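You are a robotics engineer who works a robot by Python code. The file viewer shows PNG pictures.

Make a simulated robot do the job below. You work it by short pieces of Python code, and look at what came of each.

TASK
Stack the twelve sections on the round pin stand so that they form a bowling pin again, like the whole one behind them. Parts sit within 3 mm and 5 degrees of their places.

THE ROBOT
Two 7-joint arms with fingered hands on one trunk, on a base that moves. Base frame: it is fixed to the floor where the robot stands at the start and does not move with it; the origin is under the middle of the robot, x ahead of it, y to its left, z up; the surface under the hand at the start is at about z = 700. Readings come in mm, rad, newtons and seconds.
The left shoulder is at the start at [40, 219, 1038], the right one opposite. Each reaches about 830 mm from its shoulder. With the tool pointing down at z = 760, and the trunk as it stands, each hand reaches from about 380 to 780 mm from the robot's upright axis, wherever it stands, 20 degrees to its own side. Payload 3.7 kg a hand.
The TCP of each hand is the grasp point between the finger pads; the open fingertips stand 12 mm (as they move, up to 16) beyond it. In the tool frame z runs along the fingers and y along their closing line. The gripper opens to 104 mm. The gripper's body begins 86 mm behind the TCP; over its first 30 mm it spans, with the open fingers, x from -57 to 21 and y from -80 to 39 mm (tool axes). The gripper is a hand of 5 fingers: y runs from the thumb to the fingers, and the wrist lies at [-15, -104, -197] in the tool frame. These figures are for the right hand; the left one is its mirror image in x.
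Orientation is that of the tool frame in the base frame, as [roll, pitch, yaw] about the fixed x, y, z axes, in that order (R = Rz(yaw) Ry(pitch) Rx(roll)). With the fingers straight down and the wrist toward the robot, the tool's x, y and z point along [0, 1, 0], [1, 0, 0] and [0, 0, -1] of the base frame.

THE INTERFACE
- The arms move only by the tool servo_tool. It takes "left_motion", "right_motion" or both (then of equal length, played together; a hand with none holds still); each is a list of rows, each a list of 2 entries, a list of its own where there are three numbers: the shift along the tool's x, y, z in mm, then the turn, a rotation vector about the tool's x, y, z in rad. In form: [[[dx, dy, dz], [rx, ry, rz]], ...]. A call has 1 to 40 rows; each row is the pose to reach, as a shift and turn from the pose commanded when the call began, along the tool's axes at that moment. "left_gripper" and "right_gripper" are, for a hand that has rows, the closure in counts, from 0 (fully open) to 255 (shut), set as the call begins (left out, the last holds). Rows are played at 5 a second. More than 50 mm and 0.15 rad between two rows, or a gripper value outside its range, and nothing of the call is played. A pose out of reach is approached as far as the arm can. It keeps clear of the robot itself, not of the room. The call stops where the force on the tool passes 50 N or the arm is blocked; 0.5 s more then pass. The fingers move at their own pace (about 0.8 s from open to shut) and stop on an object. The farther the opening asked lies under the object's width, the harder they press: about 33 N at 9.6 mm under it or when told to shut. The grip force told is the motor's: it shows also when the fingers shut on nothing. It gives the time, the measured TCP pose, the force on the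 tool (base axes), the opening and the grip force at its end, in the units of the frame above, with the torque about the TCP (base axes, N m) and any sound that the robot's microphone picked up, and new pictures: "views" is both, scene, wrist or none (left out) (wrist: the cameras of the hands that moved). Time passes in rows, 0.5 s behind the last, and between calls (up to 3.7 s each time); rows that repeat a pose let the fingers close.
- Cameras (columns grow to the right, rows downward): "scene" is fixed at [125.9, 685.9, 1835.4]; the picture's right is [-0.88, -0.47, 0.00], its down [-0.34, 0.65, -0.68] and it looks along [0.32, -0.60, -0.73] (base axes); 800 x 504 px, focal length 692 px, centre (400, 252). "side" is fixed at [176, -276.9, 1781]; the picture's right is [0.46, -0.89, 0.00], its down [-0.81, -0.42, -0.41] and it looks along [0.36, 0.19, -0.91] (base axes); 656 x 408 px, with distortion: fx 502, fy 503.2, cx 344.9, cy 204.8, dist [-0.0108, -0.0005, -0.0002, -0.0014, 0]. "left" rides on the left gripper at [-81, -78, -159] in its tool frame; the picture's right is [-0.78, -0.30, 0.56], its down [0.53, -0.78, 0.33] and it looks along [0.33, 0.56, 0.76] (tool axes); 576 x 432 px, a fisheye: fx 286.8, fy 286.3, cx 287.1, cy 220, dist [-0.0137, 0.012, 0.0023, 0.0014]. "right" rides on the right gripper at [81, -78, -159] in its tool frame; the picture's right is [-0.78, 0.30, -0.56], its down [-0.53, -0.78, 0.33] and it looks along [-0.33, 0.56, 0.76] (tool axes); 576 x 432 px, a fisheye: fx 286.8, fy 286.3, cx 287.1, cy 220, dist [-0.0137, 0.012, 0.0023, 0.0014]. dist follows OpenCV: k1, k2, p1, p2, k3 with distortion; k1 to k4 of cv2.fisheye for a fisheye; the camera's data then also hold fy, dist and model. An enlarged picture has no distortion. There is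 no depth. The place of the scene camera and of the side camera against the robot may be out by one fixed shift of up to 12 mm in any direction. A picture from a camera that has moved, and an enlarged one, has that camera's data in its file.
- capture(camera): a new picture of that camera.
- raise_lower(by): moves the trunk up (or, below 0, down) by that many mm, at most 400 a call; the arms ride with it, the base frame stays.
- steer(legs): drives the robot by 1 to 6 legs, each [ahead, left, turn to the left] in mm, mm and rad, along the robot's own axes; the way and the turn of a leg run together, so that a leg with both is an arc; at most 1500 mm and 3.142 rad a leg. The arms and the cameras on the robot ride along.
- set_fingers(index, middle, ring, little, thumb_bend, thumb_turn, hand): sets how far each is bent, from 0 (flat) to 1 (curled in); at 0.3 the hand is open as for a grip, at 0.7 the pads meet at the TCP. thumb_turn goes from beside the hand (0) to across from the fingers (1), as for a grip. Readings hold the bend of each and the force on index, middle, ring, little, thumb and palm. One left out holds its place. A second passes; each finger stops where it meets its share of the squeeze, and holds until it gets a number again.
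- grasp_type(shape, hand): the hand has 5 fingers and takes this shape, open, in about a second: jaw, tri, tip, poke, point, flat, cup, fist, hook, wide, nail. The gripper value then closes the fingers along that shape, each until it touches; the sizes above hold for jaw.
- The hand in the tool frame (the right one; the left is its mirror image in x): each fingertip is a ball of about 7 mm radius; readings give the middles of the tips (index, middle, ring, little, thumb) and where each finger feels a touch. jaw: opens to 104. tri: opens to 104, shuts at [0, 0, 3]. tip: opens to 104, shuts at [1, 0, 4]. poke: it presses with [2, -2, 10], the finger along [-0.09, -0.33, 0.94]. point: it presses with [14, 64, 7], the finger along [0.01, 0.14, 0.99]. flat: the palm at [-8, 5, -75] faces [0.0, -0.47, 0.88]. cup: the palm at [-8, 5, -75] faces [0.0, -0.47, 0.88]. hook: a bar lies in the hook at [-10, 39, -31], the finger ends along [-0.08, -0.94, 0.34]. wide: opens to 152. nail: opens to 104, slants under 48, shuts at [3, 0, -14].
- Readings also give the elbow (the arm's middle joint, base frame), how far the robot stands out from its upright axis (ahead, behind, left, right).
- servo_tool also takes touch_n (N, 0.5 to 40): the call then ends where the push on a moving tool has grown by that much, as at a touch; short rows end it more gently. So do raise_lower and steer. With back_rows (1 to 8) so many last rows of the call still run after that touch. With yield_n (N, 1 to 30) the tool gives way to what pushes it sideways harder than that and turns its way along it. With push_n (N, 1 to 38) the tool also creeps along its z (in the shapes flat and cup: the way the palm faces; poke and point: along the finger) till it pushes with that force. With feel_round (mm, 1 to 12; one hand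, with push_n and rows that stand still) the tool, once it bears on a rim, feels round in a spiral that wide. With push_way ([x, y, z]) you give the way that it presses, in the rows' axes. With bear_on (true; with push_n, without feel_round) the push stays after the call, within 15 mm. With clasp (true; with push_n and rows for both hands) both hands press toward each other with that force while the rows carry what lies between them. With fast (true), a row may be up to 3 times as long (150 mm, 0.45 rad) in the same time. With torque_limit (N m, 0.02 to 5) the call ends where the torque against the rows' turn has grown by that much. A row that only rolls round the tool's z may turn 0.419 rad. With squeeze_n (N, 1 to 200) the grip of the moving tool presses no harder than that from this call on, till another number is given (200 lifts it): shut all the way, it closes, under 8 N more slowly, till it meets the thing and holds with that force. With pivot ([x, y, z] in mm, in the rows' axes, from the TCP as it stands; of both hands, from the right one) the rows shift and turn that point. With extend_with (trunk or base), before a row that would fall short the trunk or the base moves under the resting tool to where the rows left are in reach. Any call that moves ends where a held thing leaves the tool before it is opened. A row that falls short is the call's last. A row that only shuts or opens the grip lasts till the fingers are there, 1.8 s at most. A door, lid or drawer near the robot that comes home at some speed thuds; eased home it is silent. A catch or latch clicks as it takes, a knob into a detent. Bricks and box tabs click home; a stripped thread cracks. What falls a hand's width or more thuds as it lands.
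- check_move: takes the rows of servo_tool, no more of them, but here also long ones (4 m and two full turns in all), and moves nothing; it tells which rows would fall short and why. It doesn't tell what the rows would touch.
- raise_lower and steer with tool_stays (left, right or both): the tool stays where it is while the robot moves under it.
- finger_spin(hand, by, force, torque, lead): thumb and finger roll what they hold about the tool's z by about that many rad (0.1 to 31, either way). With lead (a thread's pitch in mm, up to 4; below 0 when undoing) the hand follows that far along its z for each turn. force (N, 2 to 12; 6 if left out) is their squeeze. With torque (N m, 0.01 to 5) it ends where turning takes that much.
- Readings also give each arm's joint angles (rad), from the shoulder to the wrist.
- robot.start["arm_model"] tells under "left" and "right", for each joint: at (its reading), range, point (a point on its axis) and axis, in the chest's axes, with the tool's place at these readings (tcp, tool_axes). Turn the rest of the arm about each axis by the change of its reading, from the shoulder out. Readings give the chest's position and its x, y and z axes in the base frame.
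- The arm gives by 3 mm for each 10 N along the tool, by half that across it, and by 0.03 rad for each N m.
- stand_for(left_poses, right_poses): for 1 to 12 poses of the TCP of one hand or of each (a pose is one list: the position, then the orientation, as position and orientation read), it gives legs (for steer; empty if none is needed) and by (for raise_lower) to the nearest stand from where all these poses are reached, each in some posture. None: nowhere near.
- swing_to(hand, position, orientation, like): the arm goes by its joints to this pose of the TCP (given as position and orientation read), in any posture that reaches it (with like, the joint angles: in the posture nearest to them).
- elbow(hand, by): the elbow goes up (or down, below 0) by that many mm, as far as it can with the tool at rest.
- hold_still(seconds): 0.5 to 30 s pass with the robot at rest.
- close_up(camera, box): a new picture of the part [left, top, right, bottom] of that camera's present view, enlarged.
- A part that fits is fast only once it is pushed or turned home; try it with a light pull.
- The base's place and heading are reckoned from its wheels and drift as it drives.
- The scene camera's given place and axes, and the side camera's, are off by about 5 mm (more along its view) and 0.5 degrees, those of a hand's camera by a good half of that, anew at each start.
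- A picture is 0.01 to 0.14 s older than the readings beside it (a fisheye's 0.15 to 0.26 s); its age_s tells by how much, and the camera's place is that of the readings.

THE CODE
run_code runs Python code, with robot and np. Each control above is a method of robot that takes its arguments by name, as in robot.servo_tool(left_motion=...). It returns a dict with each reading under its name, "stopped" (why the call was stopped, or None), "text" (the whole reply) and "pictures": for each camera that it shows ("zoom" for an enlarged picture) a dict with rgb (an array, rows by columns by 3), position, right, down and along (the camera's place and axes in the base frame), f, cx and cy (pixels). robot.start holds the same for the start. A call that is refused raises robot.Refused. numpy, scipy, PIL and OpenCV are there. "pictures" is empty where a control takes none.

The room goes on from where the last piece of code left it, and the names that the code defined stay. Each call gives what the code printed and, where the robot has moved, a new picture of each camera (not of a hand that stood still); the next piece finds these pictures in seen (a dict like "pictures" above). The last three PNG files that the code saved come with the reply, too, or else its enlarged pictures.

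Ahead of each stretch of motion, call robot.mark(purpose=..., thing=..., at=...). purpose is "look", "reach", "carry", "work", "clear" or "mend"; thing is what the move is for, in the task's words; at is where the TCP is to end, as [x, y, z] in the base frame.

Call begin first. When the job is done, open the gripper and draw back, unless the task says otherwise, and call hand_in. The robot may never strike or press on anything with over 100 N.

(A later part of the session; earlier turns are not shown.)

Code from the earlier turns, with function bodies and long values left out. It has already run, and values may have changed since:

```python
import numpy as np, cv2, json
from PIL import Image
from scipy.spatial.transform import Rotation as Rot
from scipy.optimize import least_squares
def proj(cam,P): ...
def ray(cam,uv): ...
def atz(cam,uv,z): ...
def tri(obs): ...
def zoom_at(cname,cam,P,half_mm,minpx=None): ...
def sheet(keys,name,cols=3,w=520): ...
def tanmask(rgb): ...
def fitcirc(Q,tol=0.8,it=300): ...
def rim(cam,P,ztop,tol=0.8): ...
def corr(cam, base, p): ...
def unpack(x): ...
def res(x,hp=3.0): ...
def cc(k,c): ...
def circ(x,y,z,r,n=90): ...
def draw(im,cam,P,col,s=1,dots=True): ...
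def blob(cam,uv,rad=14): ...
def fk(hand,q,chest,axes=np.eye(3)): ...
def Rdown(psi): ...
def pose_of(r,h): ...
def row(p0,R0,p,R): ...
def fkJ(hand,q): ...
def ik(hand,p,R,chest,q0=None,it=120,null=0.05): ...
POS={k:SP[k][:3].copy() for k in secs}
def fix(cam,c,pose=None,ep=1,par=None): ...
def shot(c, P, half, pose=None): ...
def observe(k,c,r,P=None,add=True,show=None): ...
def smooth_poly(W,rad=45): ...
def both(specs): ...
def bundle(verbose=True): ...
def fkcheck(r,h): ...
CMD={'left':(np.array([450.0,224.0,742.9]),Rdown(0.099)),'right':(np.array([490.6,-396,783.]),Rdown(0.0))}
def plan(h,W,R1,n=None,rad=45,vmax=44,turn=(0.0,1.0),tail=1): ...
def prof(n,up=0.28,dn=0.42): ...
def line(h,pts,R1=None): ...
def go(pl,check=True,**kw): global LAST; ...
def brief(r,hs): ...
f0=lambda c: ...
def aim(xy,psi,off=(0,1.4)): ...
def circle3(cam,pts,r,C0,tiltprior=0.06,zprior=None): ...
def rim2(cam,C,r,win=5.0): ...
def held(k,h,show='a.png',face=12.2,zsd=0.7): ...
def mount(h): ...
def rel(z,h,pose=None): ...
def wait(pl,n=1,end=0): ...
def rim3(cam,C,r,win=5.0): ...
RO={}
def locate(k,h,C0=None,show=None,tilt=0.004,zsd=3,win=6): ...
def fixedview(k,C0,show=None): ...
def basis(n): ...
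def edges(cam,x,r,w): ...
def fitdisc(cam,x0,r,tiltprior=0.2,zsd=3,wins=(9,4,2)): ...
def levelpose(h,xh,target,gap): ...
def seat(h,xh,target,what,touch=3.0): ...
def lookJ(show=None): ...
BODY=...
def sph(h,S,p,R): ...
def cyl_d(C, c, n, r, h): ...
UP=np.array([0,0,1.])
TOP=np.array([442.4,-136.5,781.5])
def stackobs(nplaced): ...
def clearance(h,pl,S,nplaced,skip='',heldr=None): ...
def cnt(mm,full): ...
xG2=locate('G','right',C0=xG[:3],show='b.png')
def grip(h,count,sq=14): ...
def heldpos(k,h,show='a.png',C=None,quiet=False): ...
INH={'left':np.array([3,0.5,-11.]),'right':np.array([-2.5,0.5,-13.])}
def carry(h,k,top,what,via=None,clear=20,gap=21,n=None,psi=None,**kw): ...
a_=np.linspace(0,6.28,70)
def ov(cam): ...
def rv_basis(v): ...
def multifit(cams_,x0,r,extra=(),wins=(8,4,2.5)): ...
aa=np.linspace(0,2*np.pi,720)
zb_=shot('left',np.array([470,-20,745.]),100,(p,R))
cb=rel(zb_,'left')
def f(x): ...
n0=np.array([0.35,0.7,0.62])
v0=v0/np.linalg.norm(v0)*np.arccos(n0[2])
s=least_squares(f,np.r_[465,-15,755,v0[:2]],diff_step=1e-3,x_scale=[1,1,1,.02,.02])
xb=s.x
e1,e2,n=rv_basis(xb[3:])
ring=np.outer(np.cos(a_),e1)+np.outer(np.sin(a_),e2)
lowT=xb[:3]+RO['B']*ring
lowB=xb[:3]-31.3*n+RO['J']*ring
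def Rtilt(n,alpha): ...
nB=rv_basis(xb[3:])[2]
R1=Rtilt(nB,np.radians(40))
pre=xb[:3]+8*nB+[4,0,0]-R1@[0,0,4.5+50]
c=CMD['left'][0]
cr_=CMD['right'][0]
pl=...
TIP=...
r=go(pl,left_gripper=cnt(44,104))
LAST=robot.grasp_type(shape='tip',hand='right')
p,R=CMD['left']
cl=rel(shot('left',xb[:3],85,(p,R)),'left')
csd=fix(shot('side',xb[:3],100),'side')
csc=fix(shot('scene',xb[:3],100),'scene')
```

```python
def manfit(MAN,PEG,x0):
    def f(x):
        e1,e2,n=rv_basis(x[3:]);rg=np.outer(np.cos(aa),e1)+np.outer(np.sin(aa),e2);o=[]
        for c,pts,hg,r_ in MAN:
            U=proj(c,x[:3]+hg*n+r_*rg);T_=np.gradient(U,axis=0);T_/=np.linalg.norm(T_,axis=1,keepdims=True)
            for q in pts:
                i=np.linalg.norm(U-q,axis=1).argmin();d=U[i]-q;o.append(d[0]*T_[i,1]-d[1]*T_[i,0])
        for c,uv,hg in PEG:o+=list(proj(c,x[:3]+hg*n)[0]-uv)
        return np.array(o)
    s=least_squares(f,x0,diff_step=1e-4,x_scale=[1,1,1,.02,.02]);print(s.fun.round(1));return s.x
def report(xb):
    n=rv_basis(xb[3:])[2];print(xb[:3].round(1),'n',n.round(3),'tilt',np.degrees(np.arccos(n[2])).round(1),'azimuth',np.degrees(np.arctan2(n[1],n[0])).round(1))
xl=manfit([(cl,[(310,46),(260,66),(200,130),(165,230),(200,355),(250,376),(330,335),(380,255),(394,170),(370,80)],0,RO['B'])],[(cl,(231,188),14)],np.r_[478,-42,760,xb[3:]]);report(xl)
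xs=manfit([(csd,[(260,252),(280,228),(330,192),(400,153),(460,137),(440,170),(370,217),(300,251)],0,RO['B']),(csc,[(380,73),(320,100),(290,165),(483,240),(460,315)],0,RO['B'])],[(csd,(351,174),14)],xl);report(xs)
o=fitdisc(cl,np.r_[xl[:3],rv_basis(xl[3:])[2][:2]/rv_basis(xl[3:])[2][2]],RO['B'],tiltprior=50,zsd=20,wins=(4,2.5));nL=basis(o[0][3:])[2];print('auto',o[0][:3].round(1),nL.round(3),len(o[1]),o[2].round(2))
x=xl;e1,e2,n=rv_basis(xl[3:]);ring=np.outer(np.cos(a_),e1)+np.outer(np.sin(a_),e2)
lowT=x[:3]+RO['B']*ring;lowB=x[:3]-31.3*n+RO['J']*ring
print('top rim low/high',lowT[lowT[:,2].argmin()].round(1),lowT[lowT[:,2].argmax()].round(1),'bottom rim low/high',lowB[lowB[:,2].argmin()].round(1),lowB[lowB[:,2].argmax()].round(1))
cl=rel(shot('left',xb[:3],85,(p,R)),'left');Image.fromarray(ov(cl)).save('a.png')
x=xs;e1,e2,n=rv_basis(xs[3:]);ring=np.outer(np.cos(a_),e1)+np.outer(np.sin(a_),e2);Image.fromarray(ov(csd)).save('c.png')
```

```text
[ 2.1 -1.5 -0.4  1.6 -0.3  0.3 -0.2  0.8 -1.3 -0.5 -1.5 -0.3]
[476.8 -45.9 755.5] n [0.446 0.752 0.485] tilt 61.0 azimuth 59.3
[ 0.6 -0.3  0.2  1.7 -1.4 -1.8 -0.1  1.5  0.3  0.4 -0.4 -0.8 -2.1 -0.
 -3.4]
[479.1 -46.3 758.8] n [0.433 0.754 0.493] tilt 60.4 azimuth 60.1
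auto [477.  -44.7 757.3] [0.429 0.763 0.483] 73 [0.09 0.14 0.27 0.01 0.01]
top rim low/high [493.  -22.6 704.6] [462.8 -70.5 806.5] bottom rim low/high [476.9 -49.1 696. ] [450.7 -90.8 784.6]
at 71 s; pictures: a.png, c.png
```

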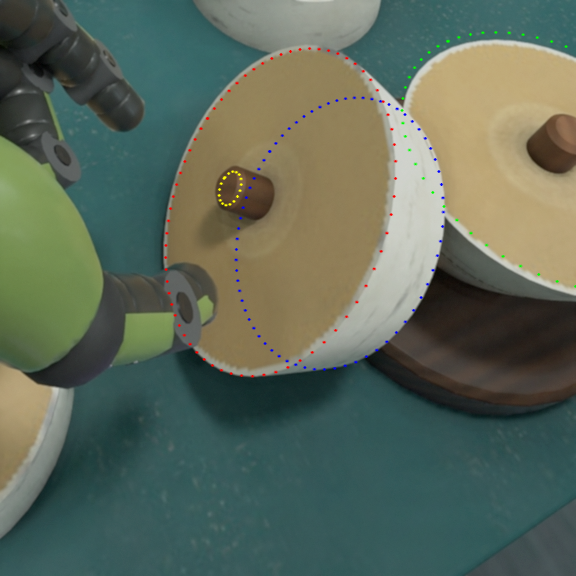

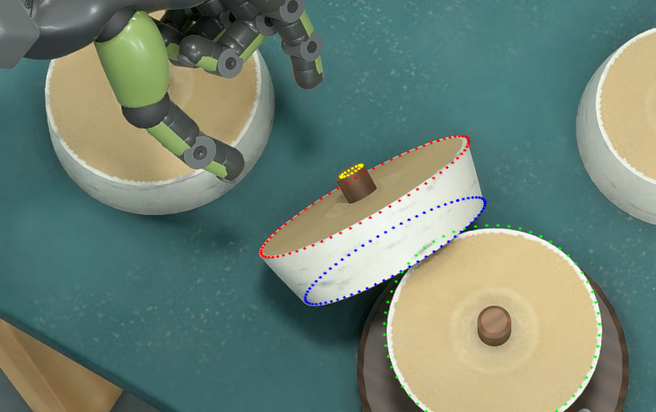

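```python
cB=np.array([477.0,-45.2,756.6]);nB=np.array([0.435,0.757,0.487]);nB/=np.linalg.norm(nB)
R1=Rtilt(nB,np.radians(45));tc=cB+8.8*nB-R1@[0,0,4]
pl={'left':plan('left',[tc-28*R1[:,2],tc],R1,rad=25,vmax=16,turn=(0,0.6))}
clearance('left',pl['left'],TIP,2,skip='B')
print([round((cyl_d(C,cB,nB,58,31)-r_).min()) for C,r_ in (sph('left',TIP,p_,R_) for p_,R_ in zip(pl['left']['P'],pl['left']['R']))])
robot.mark(purpose='mend',thing='third section leaning beside the stack: pinch its peg',at=list(map(float,tc)))
r=go(pl,left_gripper=cnt(38,104))
def tiltfit(k,h,c0,n0,show='a.png'):
    p,R=CMD[h];cam=rel(shot(h,c0,RO[k]+20,(p,R)),h)
    # fit in the tool frame, where the face is nearly level
    F=np.c_[R[:,1],R[:,0],-R[:,2]];ct=dict(cam);ct['position']=F.T@(cam['position']-p)
    for a in('right','down','along'):ct[a]=F.T@cam[a]
    m=F.T@n0;o=fitdisc(ct,np.r_[F.T@(c0-p),m[0]/m[2],m[1]/m[2]],RO[k],tiltprior=3,zsd=8)
    c1=p+F@o[0][:3];n1=F@basis(o[0][3:])[2]
    print(k,'centre',c1.round(1),'n',n1.round(3),'pts',len(o[1]),'sd',o[2].round(3),'| in tool',(R.T@(c1-p)).round(1),(R.T@n1).round(3),'peg at 8 mm',(R.T@(c1+8*n1-p)).round(1))
    if show:
        im=np.clip(255*(cam['rgb']/255.)**0.8,0,255).astype(np.uint8)
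        for u in o[1]:cv2.circle(im,(int(u[0]),int(u[1])),1,(255,0,0),-1)
        e1=np.cross(n1,[1,0,0]);e1/=np.linalg.norm(e1);e2=np.cross(n1,e1);rg=np.outer(np.cos(a_[::3]),e1)+np.outer(np.sin(a_[::3]),e2)
        draw(im,cam,c1+14*n1+6*rg,(255,255,0));Image.fromarray(im).save(show)
    return c1,n1
cB,nB=tiltfit('B','left',cB,nB)
print(r['left_fingertips'])
Image.fromarray(shot('side',cB,70)['rgb']).save('b.png')
```

```text
left 7 rows; clearance {'E': (29, 6), 'stack': (48, 6), 'blue': (78, 2), 'F': (89, 6), 'C': (136, 6)}
[42, 37, 30, 22, 10, 3, 1]
t 72.4 stopped None
left [483.4 -35.7 764.8] psi -0.524 z [-0.353 -0.603] F [-0.2, 1.0, -0.2] M [0.0, -0.04, 0.04] open 37.2 grip 0.0 [0.4, 0.1, 0.0, 0.1, 0.1, 0.1]
   touch [[-3.6, 28.8, 13.3], None, None, None, None] elbow [263.5, 355.4, 918.4] q [0.946, 0.902, -1.218, 1.831, 1.716, -0.672, 0.337]
chest [50.0, -100.1, 1039.4] []
  meas-cmd left [1.2 0.4 1.1]
B centre [476.8 -47.8 757.3] n [0.426 0.765 0.482] pts 57 sd [0.096 0.132 0.164 0.003 0.004] | in tool [-4.5  1.1 13.6] [ 0.278 -0.012 -0.96 ] peg at 8 mm [-2.3  1.   6. ]
[[0.4, 26.2, 5.2], [8.4, -3.4, -47.9], [25.4, -7.3, -54.6], [35.9, -7.9, -61.9], [0.3, -27.0, 3.1]]
at 72 s; pictures: scene, right, left, side, a.png, b.png
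```

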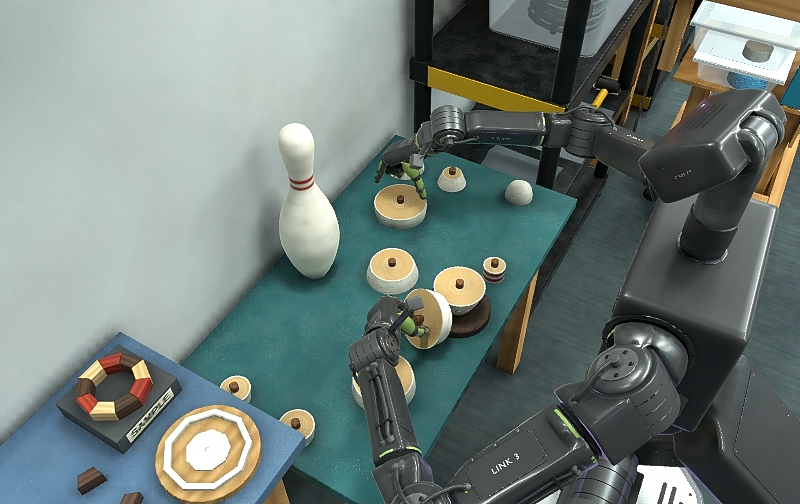

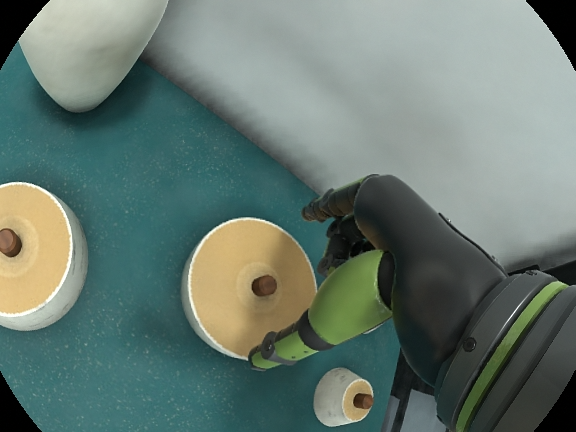

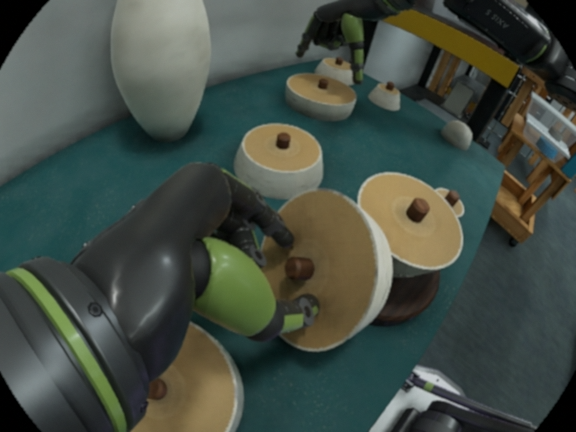

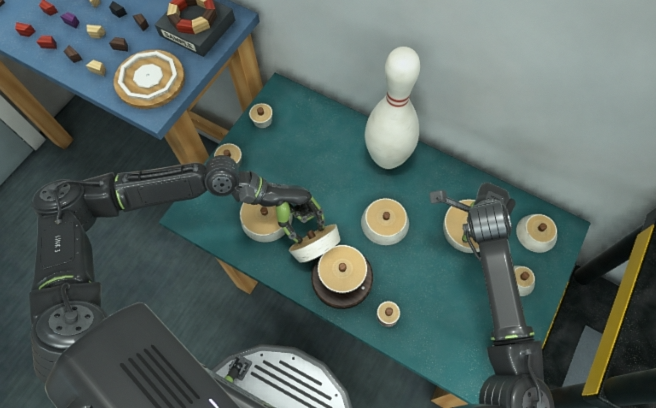

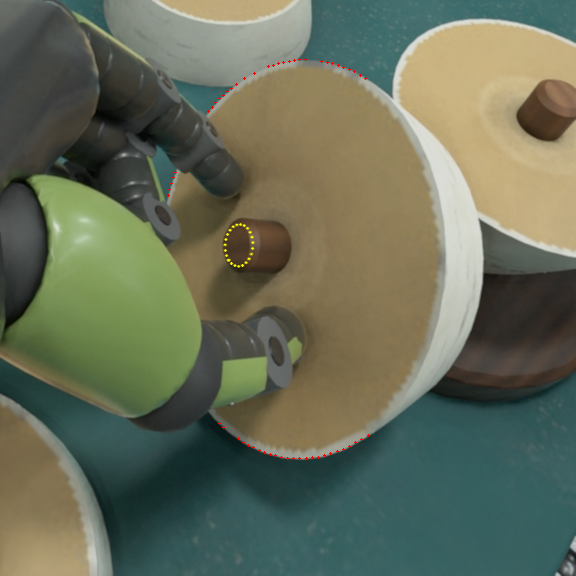

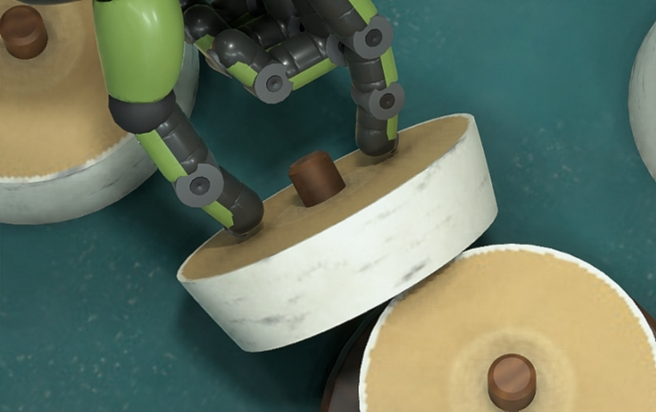

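```python
p,R=CMD['left'];R1=R@Rot.from_rotvec([-0.025,0,0]).as_matrix()
print('thumb moves along tool z by',(R.T@R1@[0,-15,0])[2])
t=p+R@[-2.1,0.8,0.2]
r=go(line('left',[p+R@[-1.3,0.5,0],t],R1),check=False,left_gripper=cnt(24,104))
def grip(h,count=255,sq=15,rows=2):
    c=CMD[h][0]
    r=go(line(h,[c]*rows),check=False,squeeze_n=sq,**{h+'_gripper':count})
    print(r[h+'_fingertips'][0],r[h+'_fingertips'][4])
cB,nB=tiltfit('B','left',cB,nB);print(r['left_fingertips'])
```

```text
thumb moves along tool z by 0.3749609387206848
t 73.2 stopped None
left [482.9 -37.5 767.8] psi -0.507 z [-0.332 -0.618] F [0.9, 0.4, 0.3] M [0.01, 0.0, 0.0] open 29.5 grip 14.2 [0.0, 0.0, 0.1, 0.0, 0.0, 0.0]
   touch None elbow [261.7, 357.1, 919.0] q [0.939, 0.909, -1.218, 1.85, 1.688, -0.641, 0.363]
chest [50.0, -100.1, 1039.4] []
  meas-cmd left [0.8 0.4 2.7]
B centre [476.1 -48.5 758.3] n [0.423 0.765 0.486] pts 54 sd [0.092 0.121 0.17  0.003 0.005] | in tool [-3.8 -0.3 13.4] [ 0.275  0.01  -0.962] peg at 8 mm [-1.6 -0.2  5.7]
[[-0.9, 19.7, 4.2], [9.3, -4.2, -47.5], [25.4, -7.3, -54.6], [35.9, -7.9, -61.9], [0.6, -20.7, 2.6]]
at 73 s; pictures: scene, left, side, a.png
```

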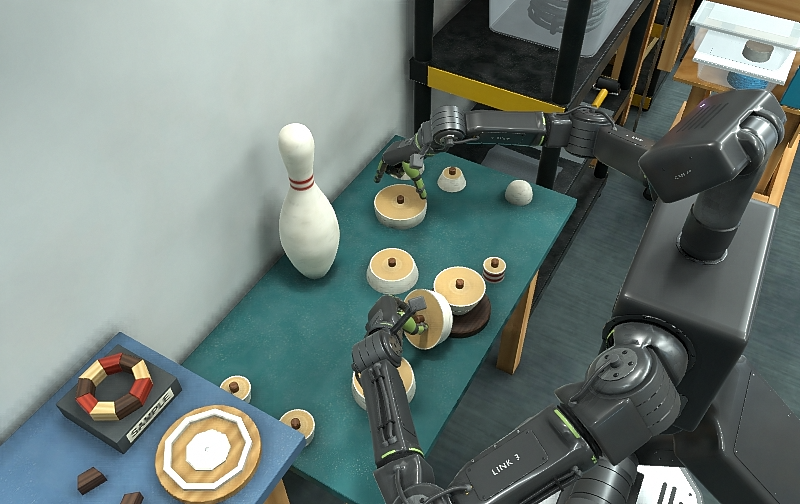

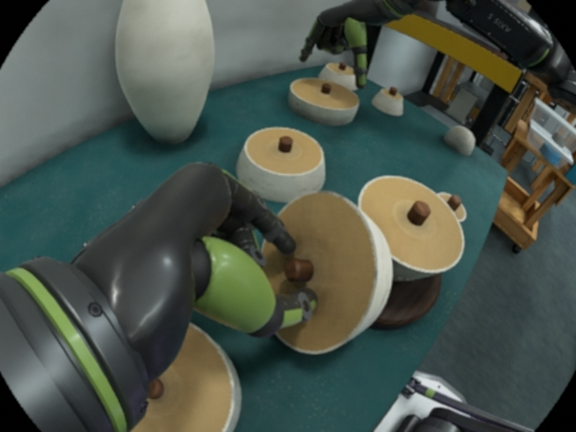

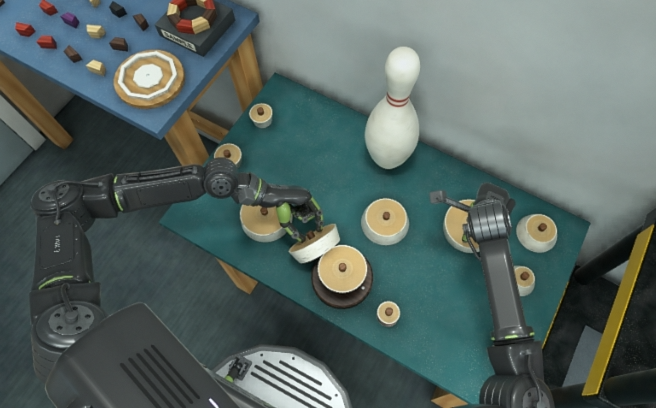

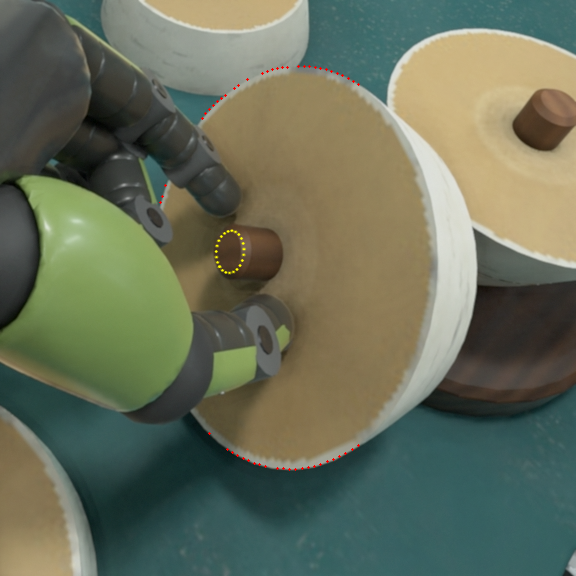

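```python
p,R=CMD['left']
r=go(line('left',[p+R@[-1.0,0,1.2],p+R@[-1.4,0,1.9]]),check=False)
grip('left',sq=15)
cB,nB=tiltfit('B','left',cB,nB)
p,R=CMD['left']
for nm,i in(('index',0),('thumb',4)):
    t=LAST['left_touch'][i] if LAST.get('left_touch') else None
    if t is not None:print(nm,'contact height over face',round((p+R@np.array(t)-cB)@nB,1),'ball',round((p+R@np.array(LAST['left_fingertips'][i])-cB)@nB,1))
Image.fromarray(shot('side',cB+10*nB,35)['rgb']).save('b.png')
```

```text
t 74.1 stopped None
left [482.1 -38.4 767.8] psi -0.505 z [-0.332 -0.62 ] F [-0.7, 2.6, 2.3] M [0.03, 0.05, -0.04] open 21.7 grip 2.3 [0.9, 0.0, 0.1, 0.0, 5.2, 0.0]
   touch [[1.0, 6.8, 3.5], None, None, None, [-1.7, -12.6, 5.1]] elbow [261.7, 357.1, 919.0] q [0.939, 0.909, -1.22, 1.854, 1.682, -0.639, 0.372]
chest [49.8, -99.8, 1039.4] []
  meas-cmd left [1.1 1.5 3.1]
t 75.0 stopped None
left [482.2 -38.6 767.7] psi -0.505 z [-0.33  -0.619] F [0.68, 3.31, 2.49] M [0.04, 0.03, -0.03] open 17.5 grip 15.5 [11.5, 0.0, 0.0, 0.0, 14.4, 0.0]
   touch [[-1.1, 8.3, 4.2], None, None, None, [-0.3, -10.3, 4.6]] elbow [261.8, 358.5, 919.8] q [0.939, 0.908, -1.22, 1.854, 1.679, -0.639, 0.374]
chest [49.9, -99.6, 1039.4] []
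  meas-cmd left [1.2 1.3 3. ]
[-1.8, 11.2, 2.0] [-0.3, -13.7, 2.4]
B centre [475.7 -49.  757.7] n [0.416 0.771 0.482] pts 60 sd [0.097 0.128 0.157 0.003 0.004] | in tool [-2.5 -0.3 12.4] [ 0.279  0.    -0.96 ] peg at 8 mm [-0.3 -0.3  4.7]
index contact height over face 8.2 ball 10.1
thumb contact height over face 8.1 ball 10.2
at 75 s; pictures: scene, left, side, a.png, b.png
```

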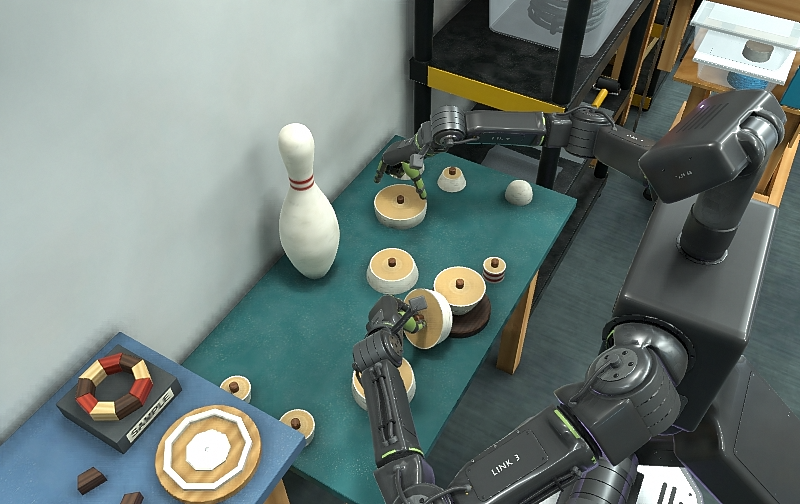

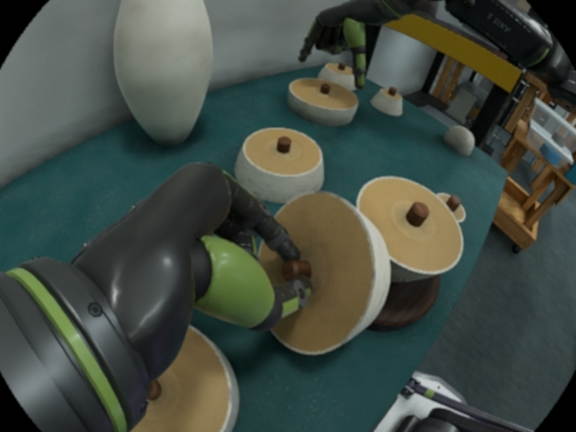

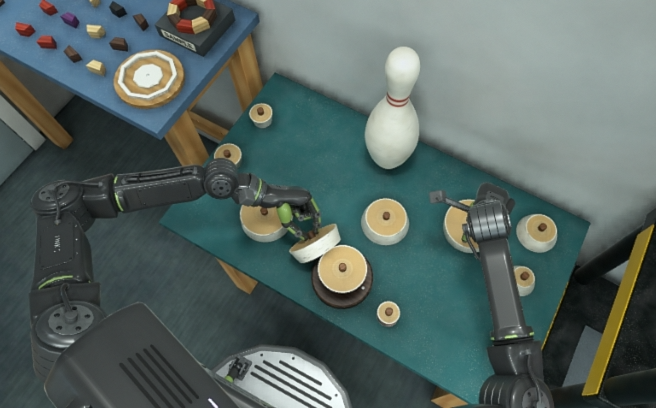

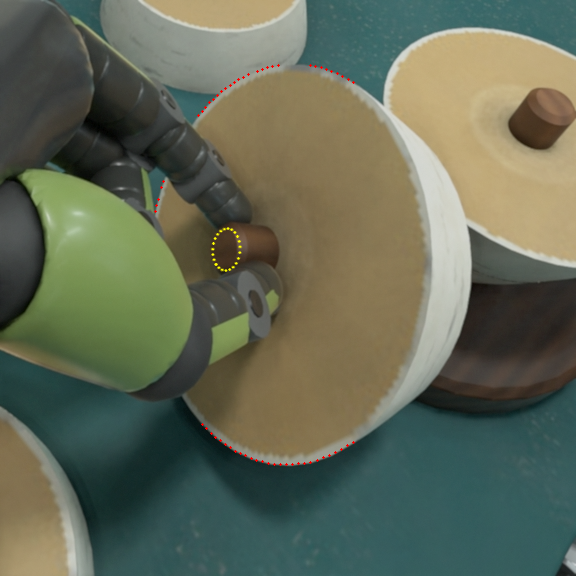

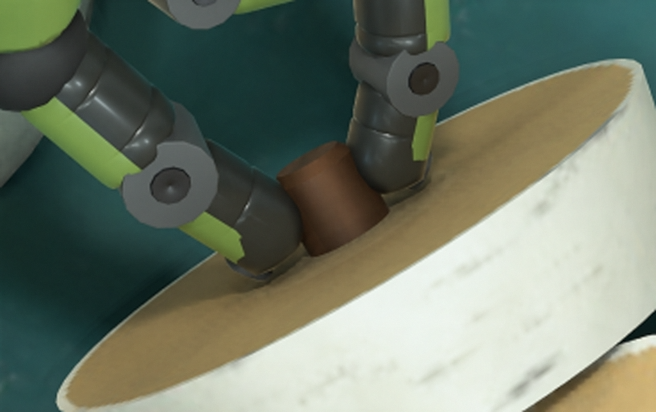

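```python
p,R=CMD['left'];pin0=cB+8.2*nB;loc=R.T@(pin0-p)
ax=np.cross(nB,UP);rv=ax/np.linalg.norm(ax)*np.arccos(nB[2])
pin1=np.array([491,-24,792.]);N=12;s_=prof(N,0.35,0.35);P=[];Rs=[];cl_=[]
for s1 in s_:
    a1=1-(1-s1)**2.2;b1=np.clip((s1-0.03)/0.97,0,1)
    Q=Rot.from_rotvec(rv*b1).as_matrix();pp=pin0+(pin1-pin0)*a1;Rs.append(Q@R);P.append(pp-Q@R@loc)
    n_=Q@nB;c_=pp-8.2*n_;e1=np.cross(n_,[1,0,0]);e1/=np.linalg.norm(e1);e2=np.cross(n_,e1);rg=np.outer(np.cos(a_),e1)+np.outer(np.sin(a_),e2)
    S=np.vstack([c_+58.3*rg,c_-31.3*n_+50.7*rg,c_-31.3*n_+44*rg,c_-31.3*n_+38*rg])
    cl_.append((round(cyl_d(S,TOP-[2,0,1],UP,50.7,10).min()),round(cyl_d(S,POS['E']-[0,0,2],UP,57,31).min()),round(S[:,2].min()-697.5)))
print(cl_)
pl={'left':dict(rows=[row(p,R,a,b) for a,b in zip(P,Rs)],P=np.array(P),R=Rs)}
robot.mark(purpose='mend',thing='third section: lift it and turn it level',at=list(map(float,P[-1])))
r=go(pl);print(r['left_fingertips'])
p,R=CMD['left']
cB,nB=tiltfit('B','left',pin1-[0,0,8.2],UP)
Image.fromarray(shot('side',cB,70)['rgb']).save('b.png')
```

```text
[(-2, 47, 2), (0, 43, 4), (1, 36, 9), (2, 26, 15), (2, 21, 21), (4, 22, 28), (8, 24, 34), (12, 18, 41), (18, 18, 47), (16, 20, 52), (15, 22, 54), (15, 22, 55)]
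t 76.8 stopped stopped in row 7 (left hand): the held thing left the tool; the commanded pose is now the measured one
left [488.4 -28.3 788.8] psi -0.510 z [-0.148 -0.283] F [0.4, -0.2, -0.2] M [-0.01, -0.03, 0.0] open 2.8 grip 0.0 [0.0, 0.0, 0.1, 0.0, 0.0, 0.0]
   touch None elbow [294.1, 349.1, 958.0] q [1.171, 0.864, -1.318, 2.047, 1.124, -0.937, 0.796]
chest [49.9, -99.6, 1038.7] ['stopped in row 7 (left hand): the held thing left the tool; the commanded pose is now the measured one']
  meas-cmd left [-0.5 -0.7  0.5]
[[-1.1, 7.7, 3.7], [9.6, -2.4, -47.7], [24.6, -6.9, -55.7], [35.5, -8.5, -61.9], [-0.3, -8.5, 4.3]]
B centre [506.3 -19.8 730.4] n [-0.022 -0.021  1.   ] pts 103 sd [0.073 0.102 0.211 0.005 0.006] | in tool [30.2 10.7 51.9] [-0.293  0.002 -0.956] peg at 8 mm [27.8 10.7 44.2]
at 77 s; pictures: scene, left, side, a.png, b.png
```

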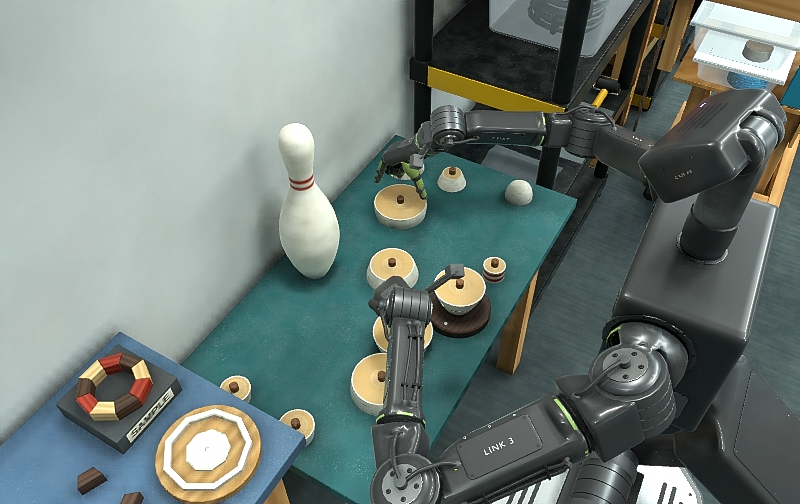

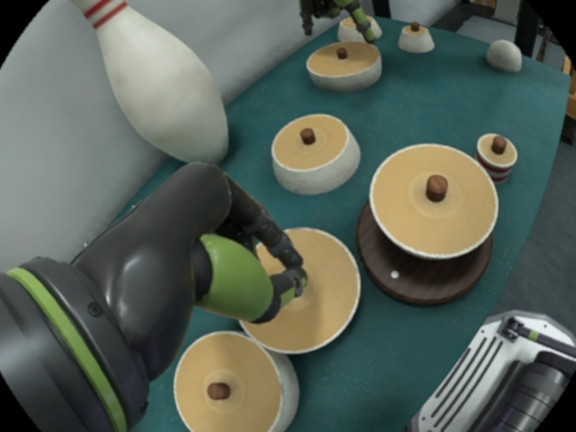

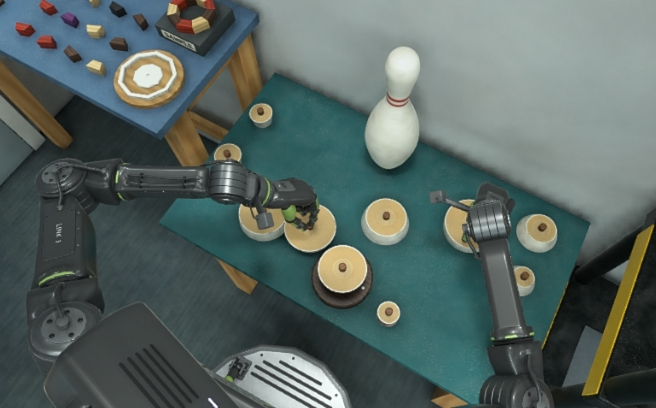

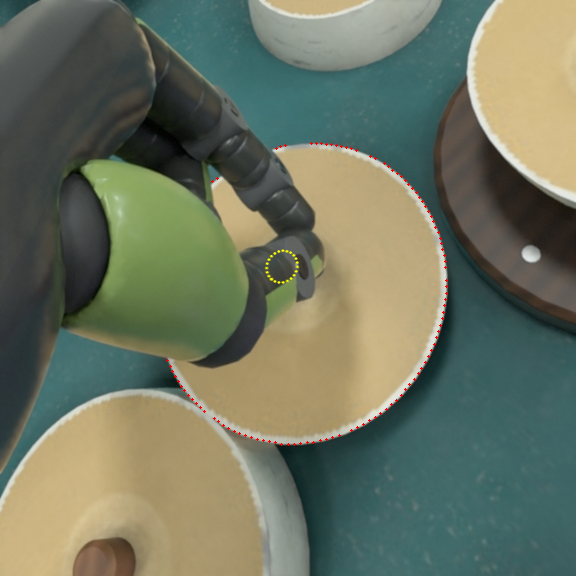

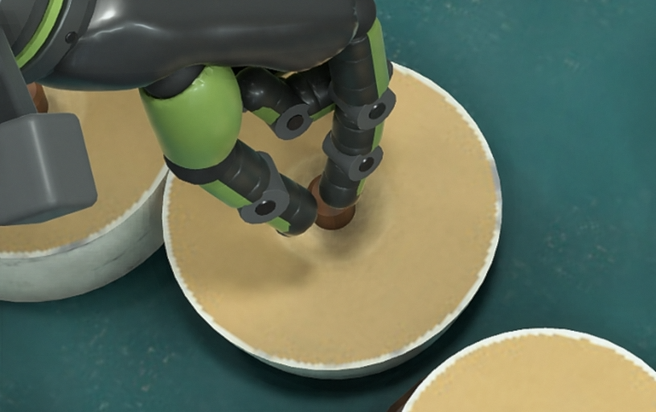

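```python
CMD['left']=pose_of(LAST,'left')
robot.mark(purpose='mend',thing='third section, now upright on the table: grip its peg with three fingers',at=[506,-20,743])
LAST=robot.grasp_type(shape='tri',hand='left')
for k,C0 in(('E',POS['E']+[-3,8,0]),):
    z=shot('side',C0,85);cm=fix(z,'side');o=rim3(cm,C0,RO[k],9);print(k,None if o is None else (o[0].round(1),round(2*(o[1]-RO[k]),1),len(o[2])))
    if o is not None:POS[k]=np.r_[o[0],POS[k][2]]
POS['B']=np.array([506.3,-20,731.5])
t=aim(POS['B'],-0.45)
pl={'left':plan('left',[[t[0],t[1],780],[t[0],t[1],757]],Rdown(-0.45),rad=20,vmax=15,turn=(0,0.7))}
TRIO=[(9,26,4,8),(-9,26,4,8),(0,-27,3,9),(0,40,-25,18),(0,46,-50,20),(2,-45,-30,12),(5,-45,-55,15),(-28,12,-52,25),(-42,10,-60,18),(-10,40,-78,26)]+BODY
HAND={'left':TRIO,'right':TRIO}
clearance('left',pl['left'],TRIO,2,skip='B')
r=go(pl,left_gripper=cnt(34,104))
xB=locate('B','left',show='a.png',tilt=0.03);xt=locate('J','left',C0=TOP)
```

```text
E (array([489.9,  90.8]), np.float64(-0.2), 26)
left 6 rows; clearance {'E': (36, 5), 'stack': (53, 0), 'F': (82, 5), 'pin': (138, 5), 'blue': (166, 0)}
t 79.8 stopped None
left [506.1 -17.3 756.8] psi -0.449 z [-0.001  0.001] F [0.5, -0.1, -0.1] M [0.03, 0.0, 0.01] open 34.2 grip 0.1 [0.1, 0.0, 0.1, 0.0, 0.0, 0.0]
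   touch None elbow [316.9, 318.7, 953.1] q [1.194, 0.735, -1.419, 2.065, 0.768, -1.197, 0.939]
chest [49.9, -100.4, 1038.8] []
  meas-cmd left [ 1.1  2.1 -0.2]
B left at [505.6 -24.  730.8] tilt [-0.005  0.001] sd [0.07 0.05 0.16] | flat [505.3 -24.1] -0.3 n 96 | in tool [-3.9  2.5 26.2] | camdata-cmd [ 2.3  1.2 -0.1]
J left at [ 439.9 -139.3  779.3] tilt [-0.006  0.002] sd [0.06 0.07 0.13] | flat [ 439.4 -138. ] -1.5 n 138 | in tool [-136.3   -6.4  -22.3] | camdata-cmd [ 2.3  1.2 -0.1]
at 80 s; pictures: scene, left, side, a.png
```

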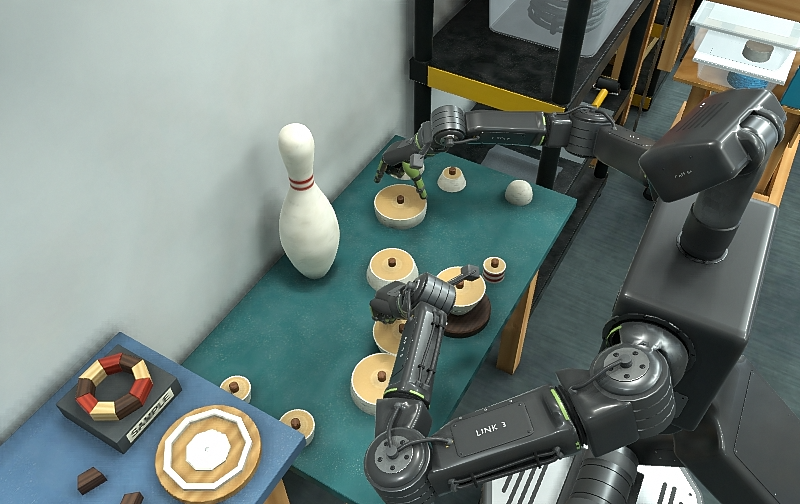

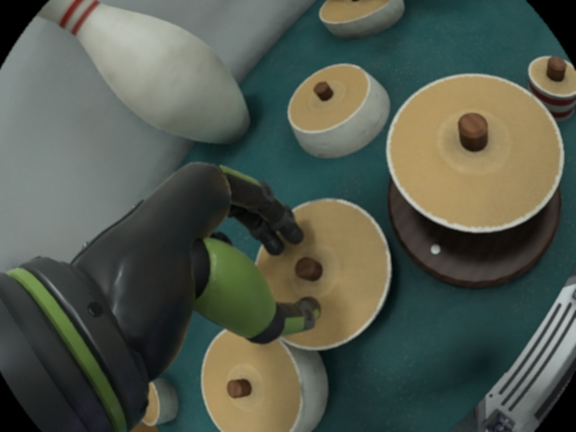

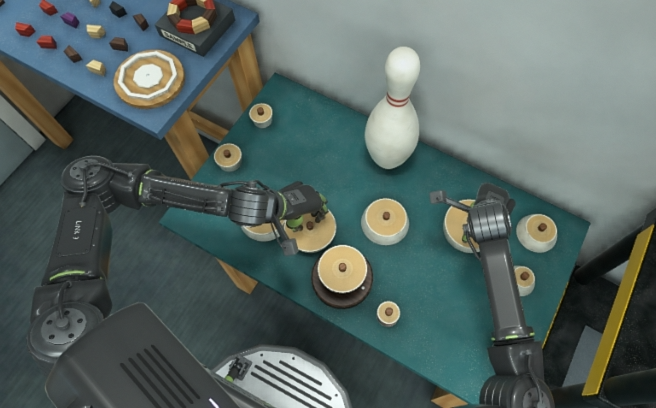

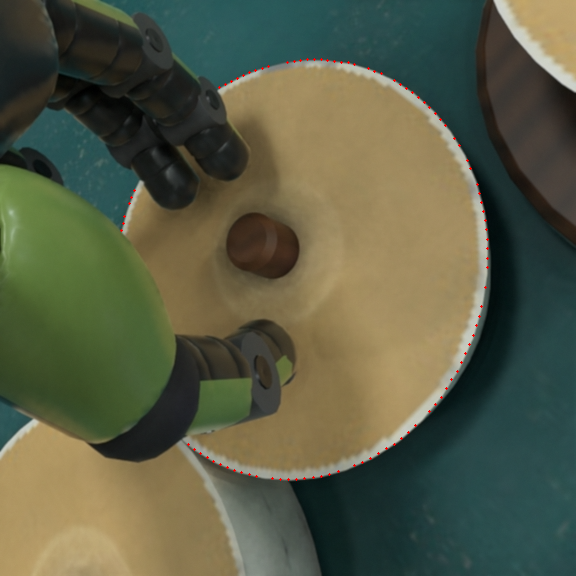

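```python
def descend(h,k,x,psi,open_mm=27,face=12.4):
    c=CMD[h][0];t=np.r_[aim(x,psi,(0,1.1)),x[2]+face];d=c[2]-t[2]
    pts=[np.r_[c[:2]+u*(t[:2]-c[:2]),t[2]+g] for u,g in((0.7,d*0.8),(1,d*0.45),(1,d*0.15),(1,0))]
    go(line(h,pts,Rdown(psi)),check=False,**{h+'_gripper':cnt(open_mm,104)})
    return locate(k,h,C0=x[:3],show='a.png')
xB=descend('left','B',xB,-0.45)
```

```text
t 81.0 stopped None
left [506.2 -23.5 744. ] psi -0.449 z [ 0.001 -0.   ] F [0.7, 0.1, 1.2] M [0.01, -0.03, -0.03] open 25.4 grip 0.1 [0.8, 0.1, 0.1, 0.1, 0.5, 0.0]
   touch [[-11.6, 20.8, 12.2], None, None, None, [-4.0, -25.5, 11.8]] elbow [319.8, 310.8, 942.8] q [1.168, 0.716, -1.431, 2.044, 0.73, -1.182, 0.949]
chest [49.8, -100.4, 1038.8] []
  meas-cmd left [1.6 0.  0.8]
B left at [503.6 -22.8 729.9] tilt [-0.004  0.   ] sd [0.07 0.05 0.14] | flat [503.1 -23. ] -0.6 n 96 | in tool [ 0.3 -1.2 13.4] | camdata-cmd [2.9 0.7 2.5]
at 81 s; pictures: scene, left, side, a.png
```

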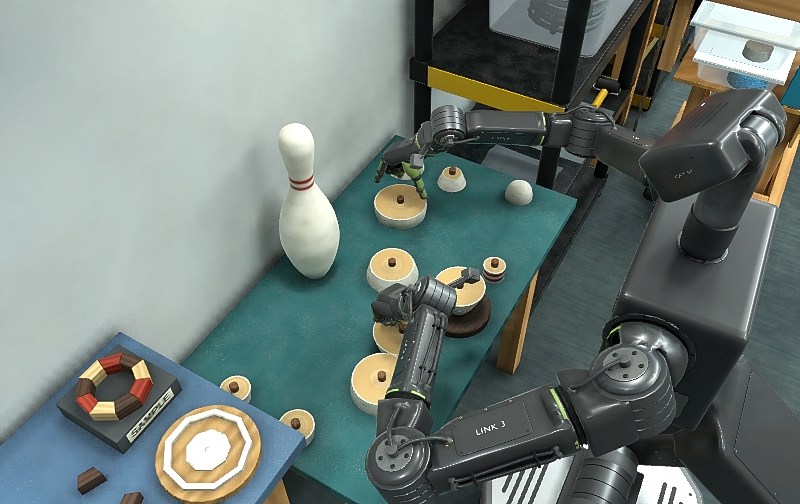

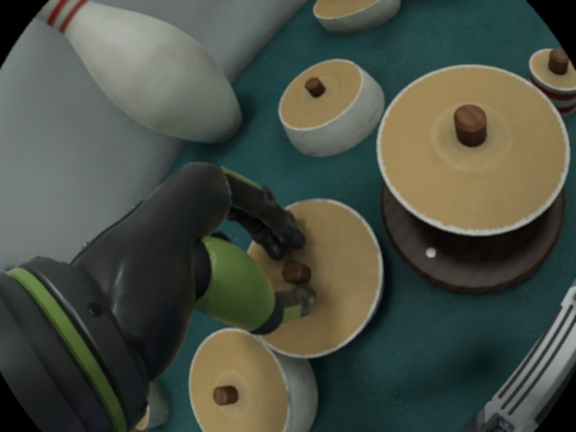

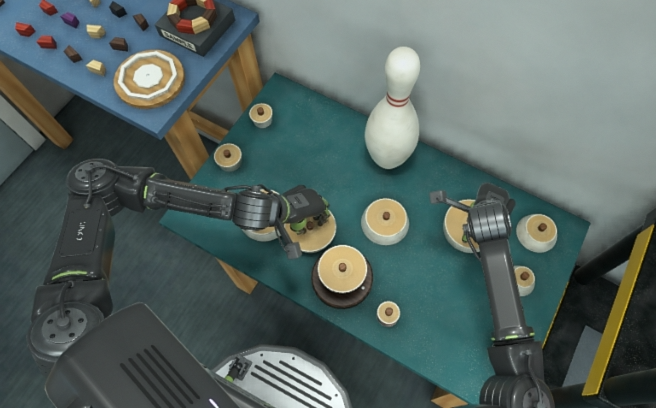

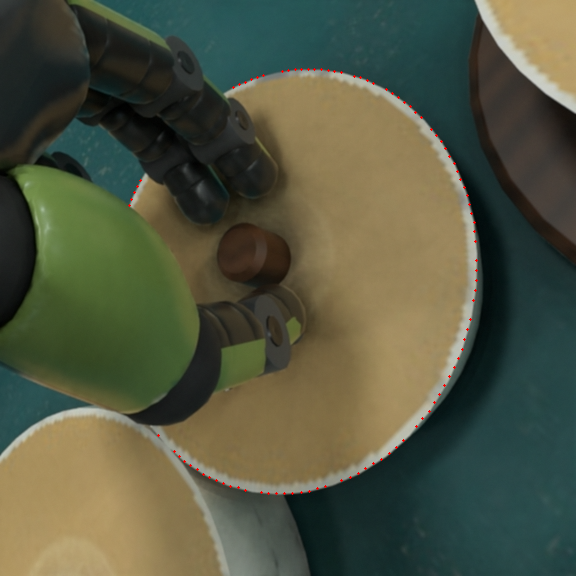

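```python
def show_grip(r,h):
    print('bend',r[h+'_bend'],'forces',r[h+'_finger forces'],'open',r[h+'_opening'],'grip',r[h+'_finger_force'],'stopped',r['stopped'])
    t=r[h+'_fingertips'];print('tips',t[0],t[1],t[4],'touch',r.get(h+'_touch'),'F',r[h+'_wrist_force'])
LAST=robot.set_fingers(index=0.715,middle=0.715,thumb_bend=0.69,hand='left');show_grip(LAST,'left')
INH['left']=np.array([0,-1,13.]);xh,B=heldpos('B','left')
Image.fromarray(shot('side',xh[:3]+[0,0,10],40)['rgb']).save('b.png')
```

```text
bend [0.63, 0.66, 0.95, 0.96, 0.66, 1.0] forces [0.0, 2.7, 0.0, 0.0, 2.1, 0.0] open 17.3 grip 2.2 stopped None
tips [-6.5, 15.5, 4.8] [12.5, 11.8, 5.2] [0.0, -15.1, 3.8] touch [None, [7.7, 9.1, 12.7], None, None, [-2.2, -13.4, 6.8]] F [-0.4, 0.3, 2.6]
held B top [504.5 -22.7 729.6] tilt [-0.004  0.   ] sd [0.085 0.063 0.156 0.004 0.003] n 98 in tool [ 0.7 -0.5 13.6] bottom [504.6 -22.7 698.3]
at 82 s; pictures: scene, left, side, a.png, b.png
```

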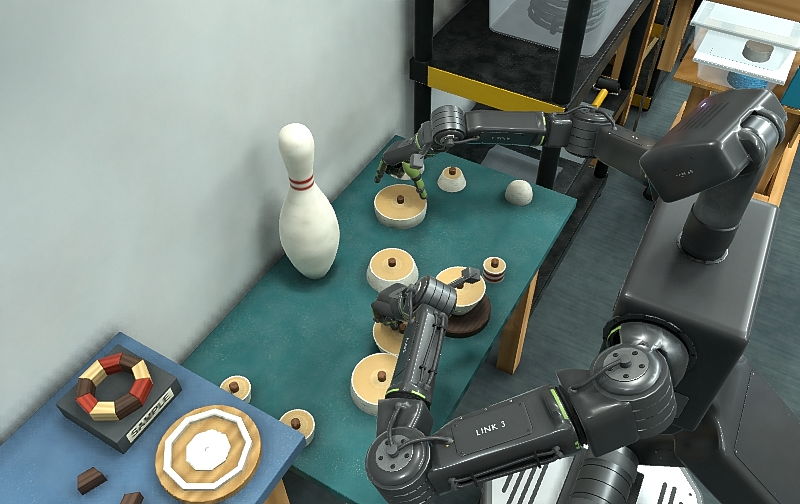

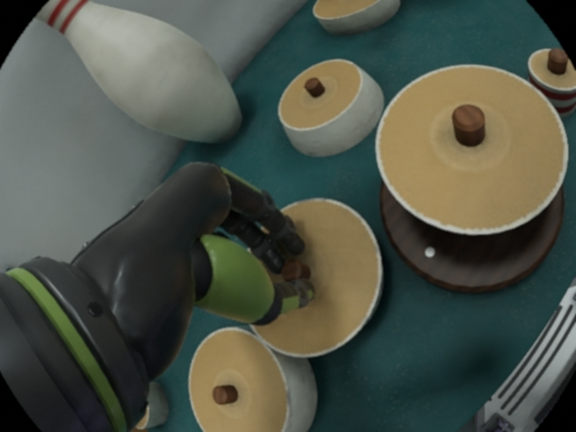

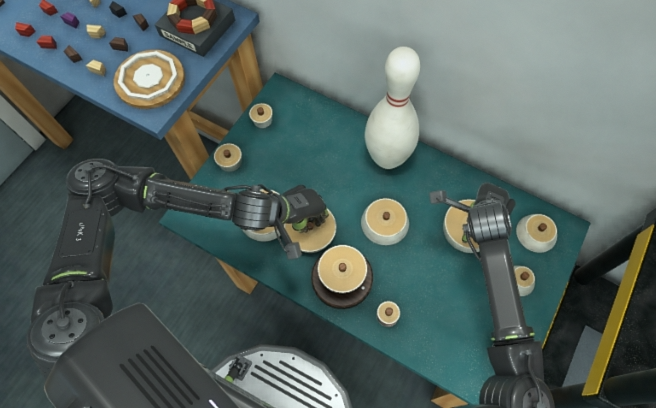

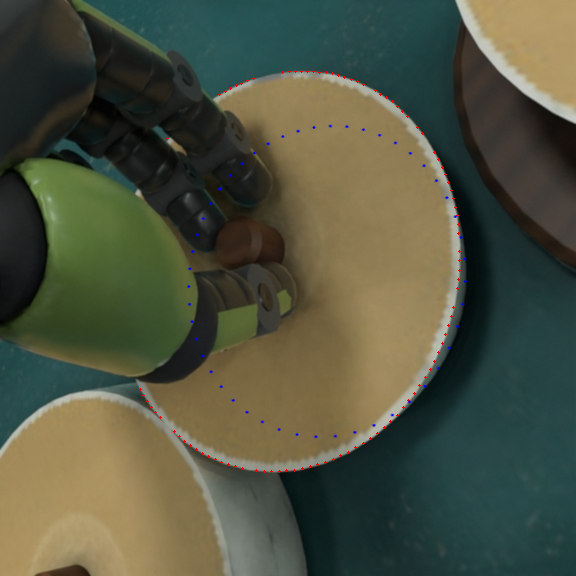

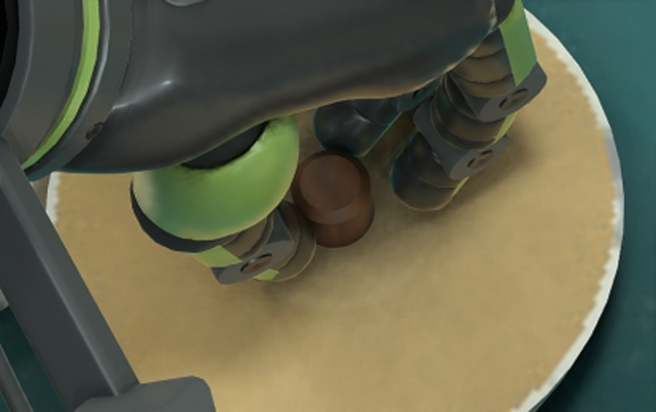

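```python
c=CMD['left'][0]
r=go(line('left',[c+[-0.9,0.4,0.4]]+[c+[-1.3,0.6,0.5]]*5),check=False,squeeze_n=9,left_gripper=255);show_grip(r,'left')
xh,B=heldpos('B','left')
Image.fromarray(shot('side',xh[:3]+[0,0,10],40)['rgb']).save('b.png')
```

```text
t 84.0 stopped None
left [504.6 -22.5 744. ] psi -0.449 z [-0.001  0.001] F [0.33, 0.08, 1.02] M [0.02, 0.0, -0.02] open 4.8 grip 8.4 [5.4, 5.7, 0.0, 0.0, 9.5, 0.0]
   touch [[-5.6, 4.7, 4.9], [5.9, 3.7, 4.9], None, None, [0.6, -9.2, 4.1]] elbow [319.5, 312.7, 942.5] q [1.168, 0.719, -1.429, 2.047, 0.733, -1.183, 0.949]
chest [49.7, -100.5, 1038.8] []
  meas-cmd left [1.3 0.4 0.3]
bend [0.68, 0.69, 1.0, 1.0, 0.66, 1.0] forces [5.4, 5.7, 0.0, 0.0, 9.5, 0.0] open 4.8 grip 8.4 stopped None
tips [-9.4, 9.8, 4.1] [9.7, 6.9, 3.8] [-0.4, -14.1, 3.2] touch [[-5.6, 4.7, 4.9], [5.9, 3.7, 4.9], None, None, [0.6, -9.2, 4.1]] F [-1.6, -1.1, 0.2]
held B top [502.8 -23.4 730.8] tilt [-0.006  0.001] sd [0.077 0.059 0.147 0.003 0.003] n 104 in tool [-0.6 -0.2 13. ] bottom [503.  -23.4 699.5]
at 84 s; pictures: scene, left, side, a.png, b.png
```

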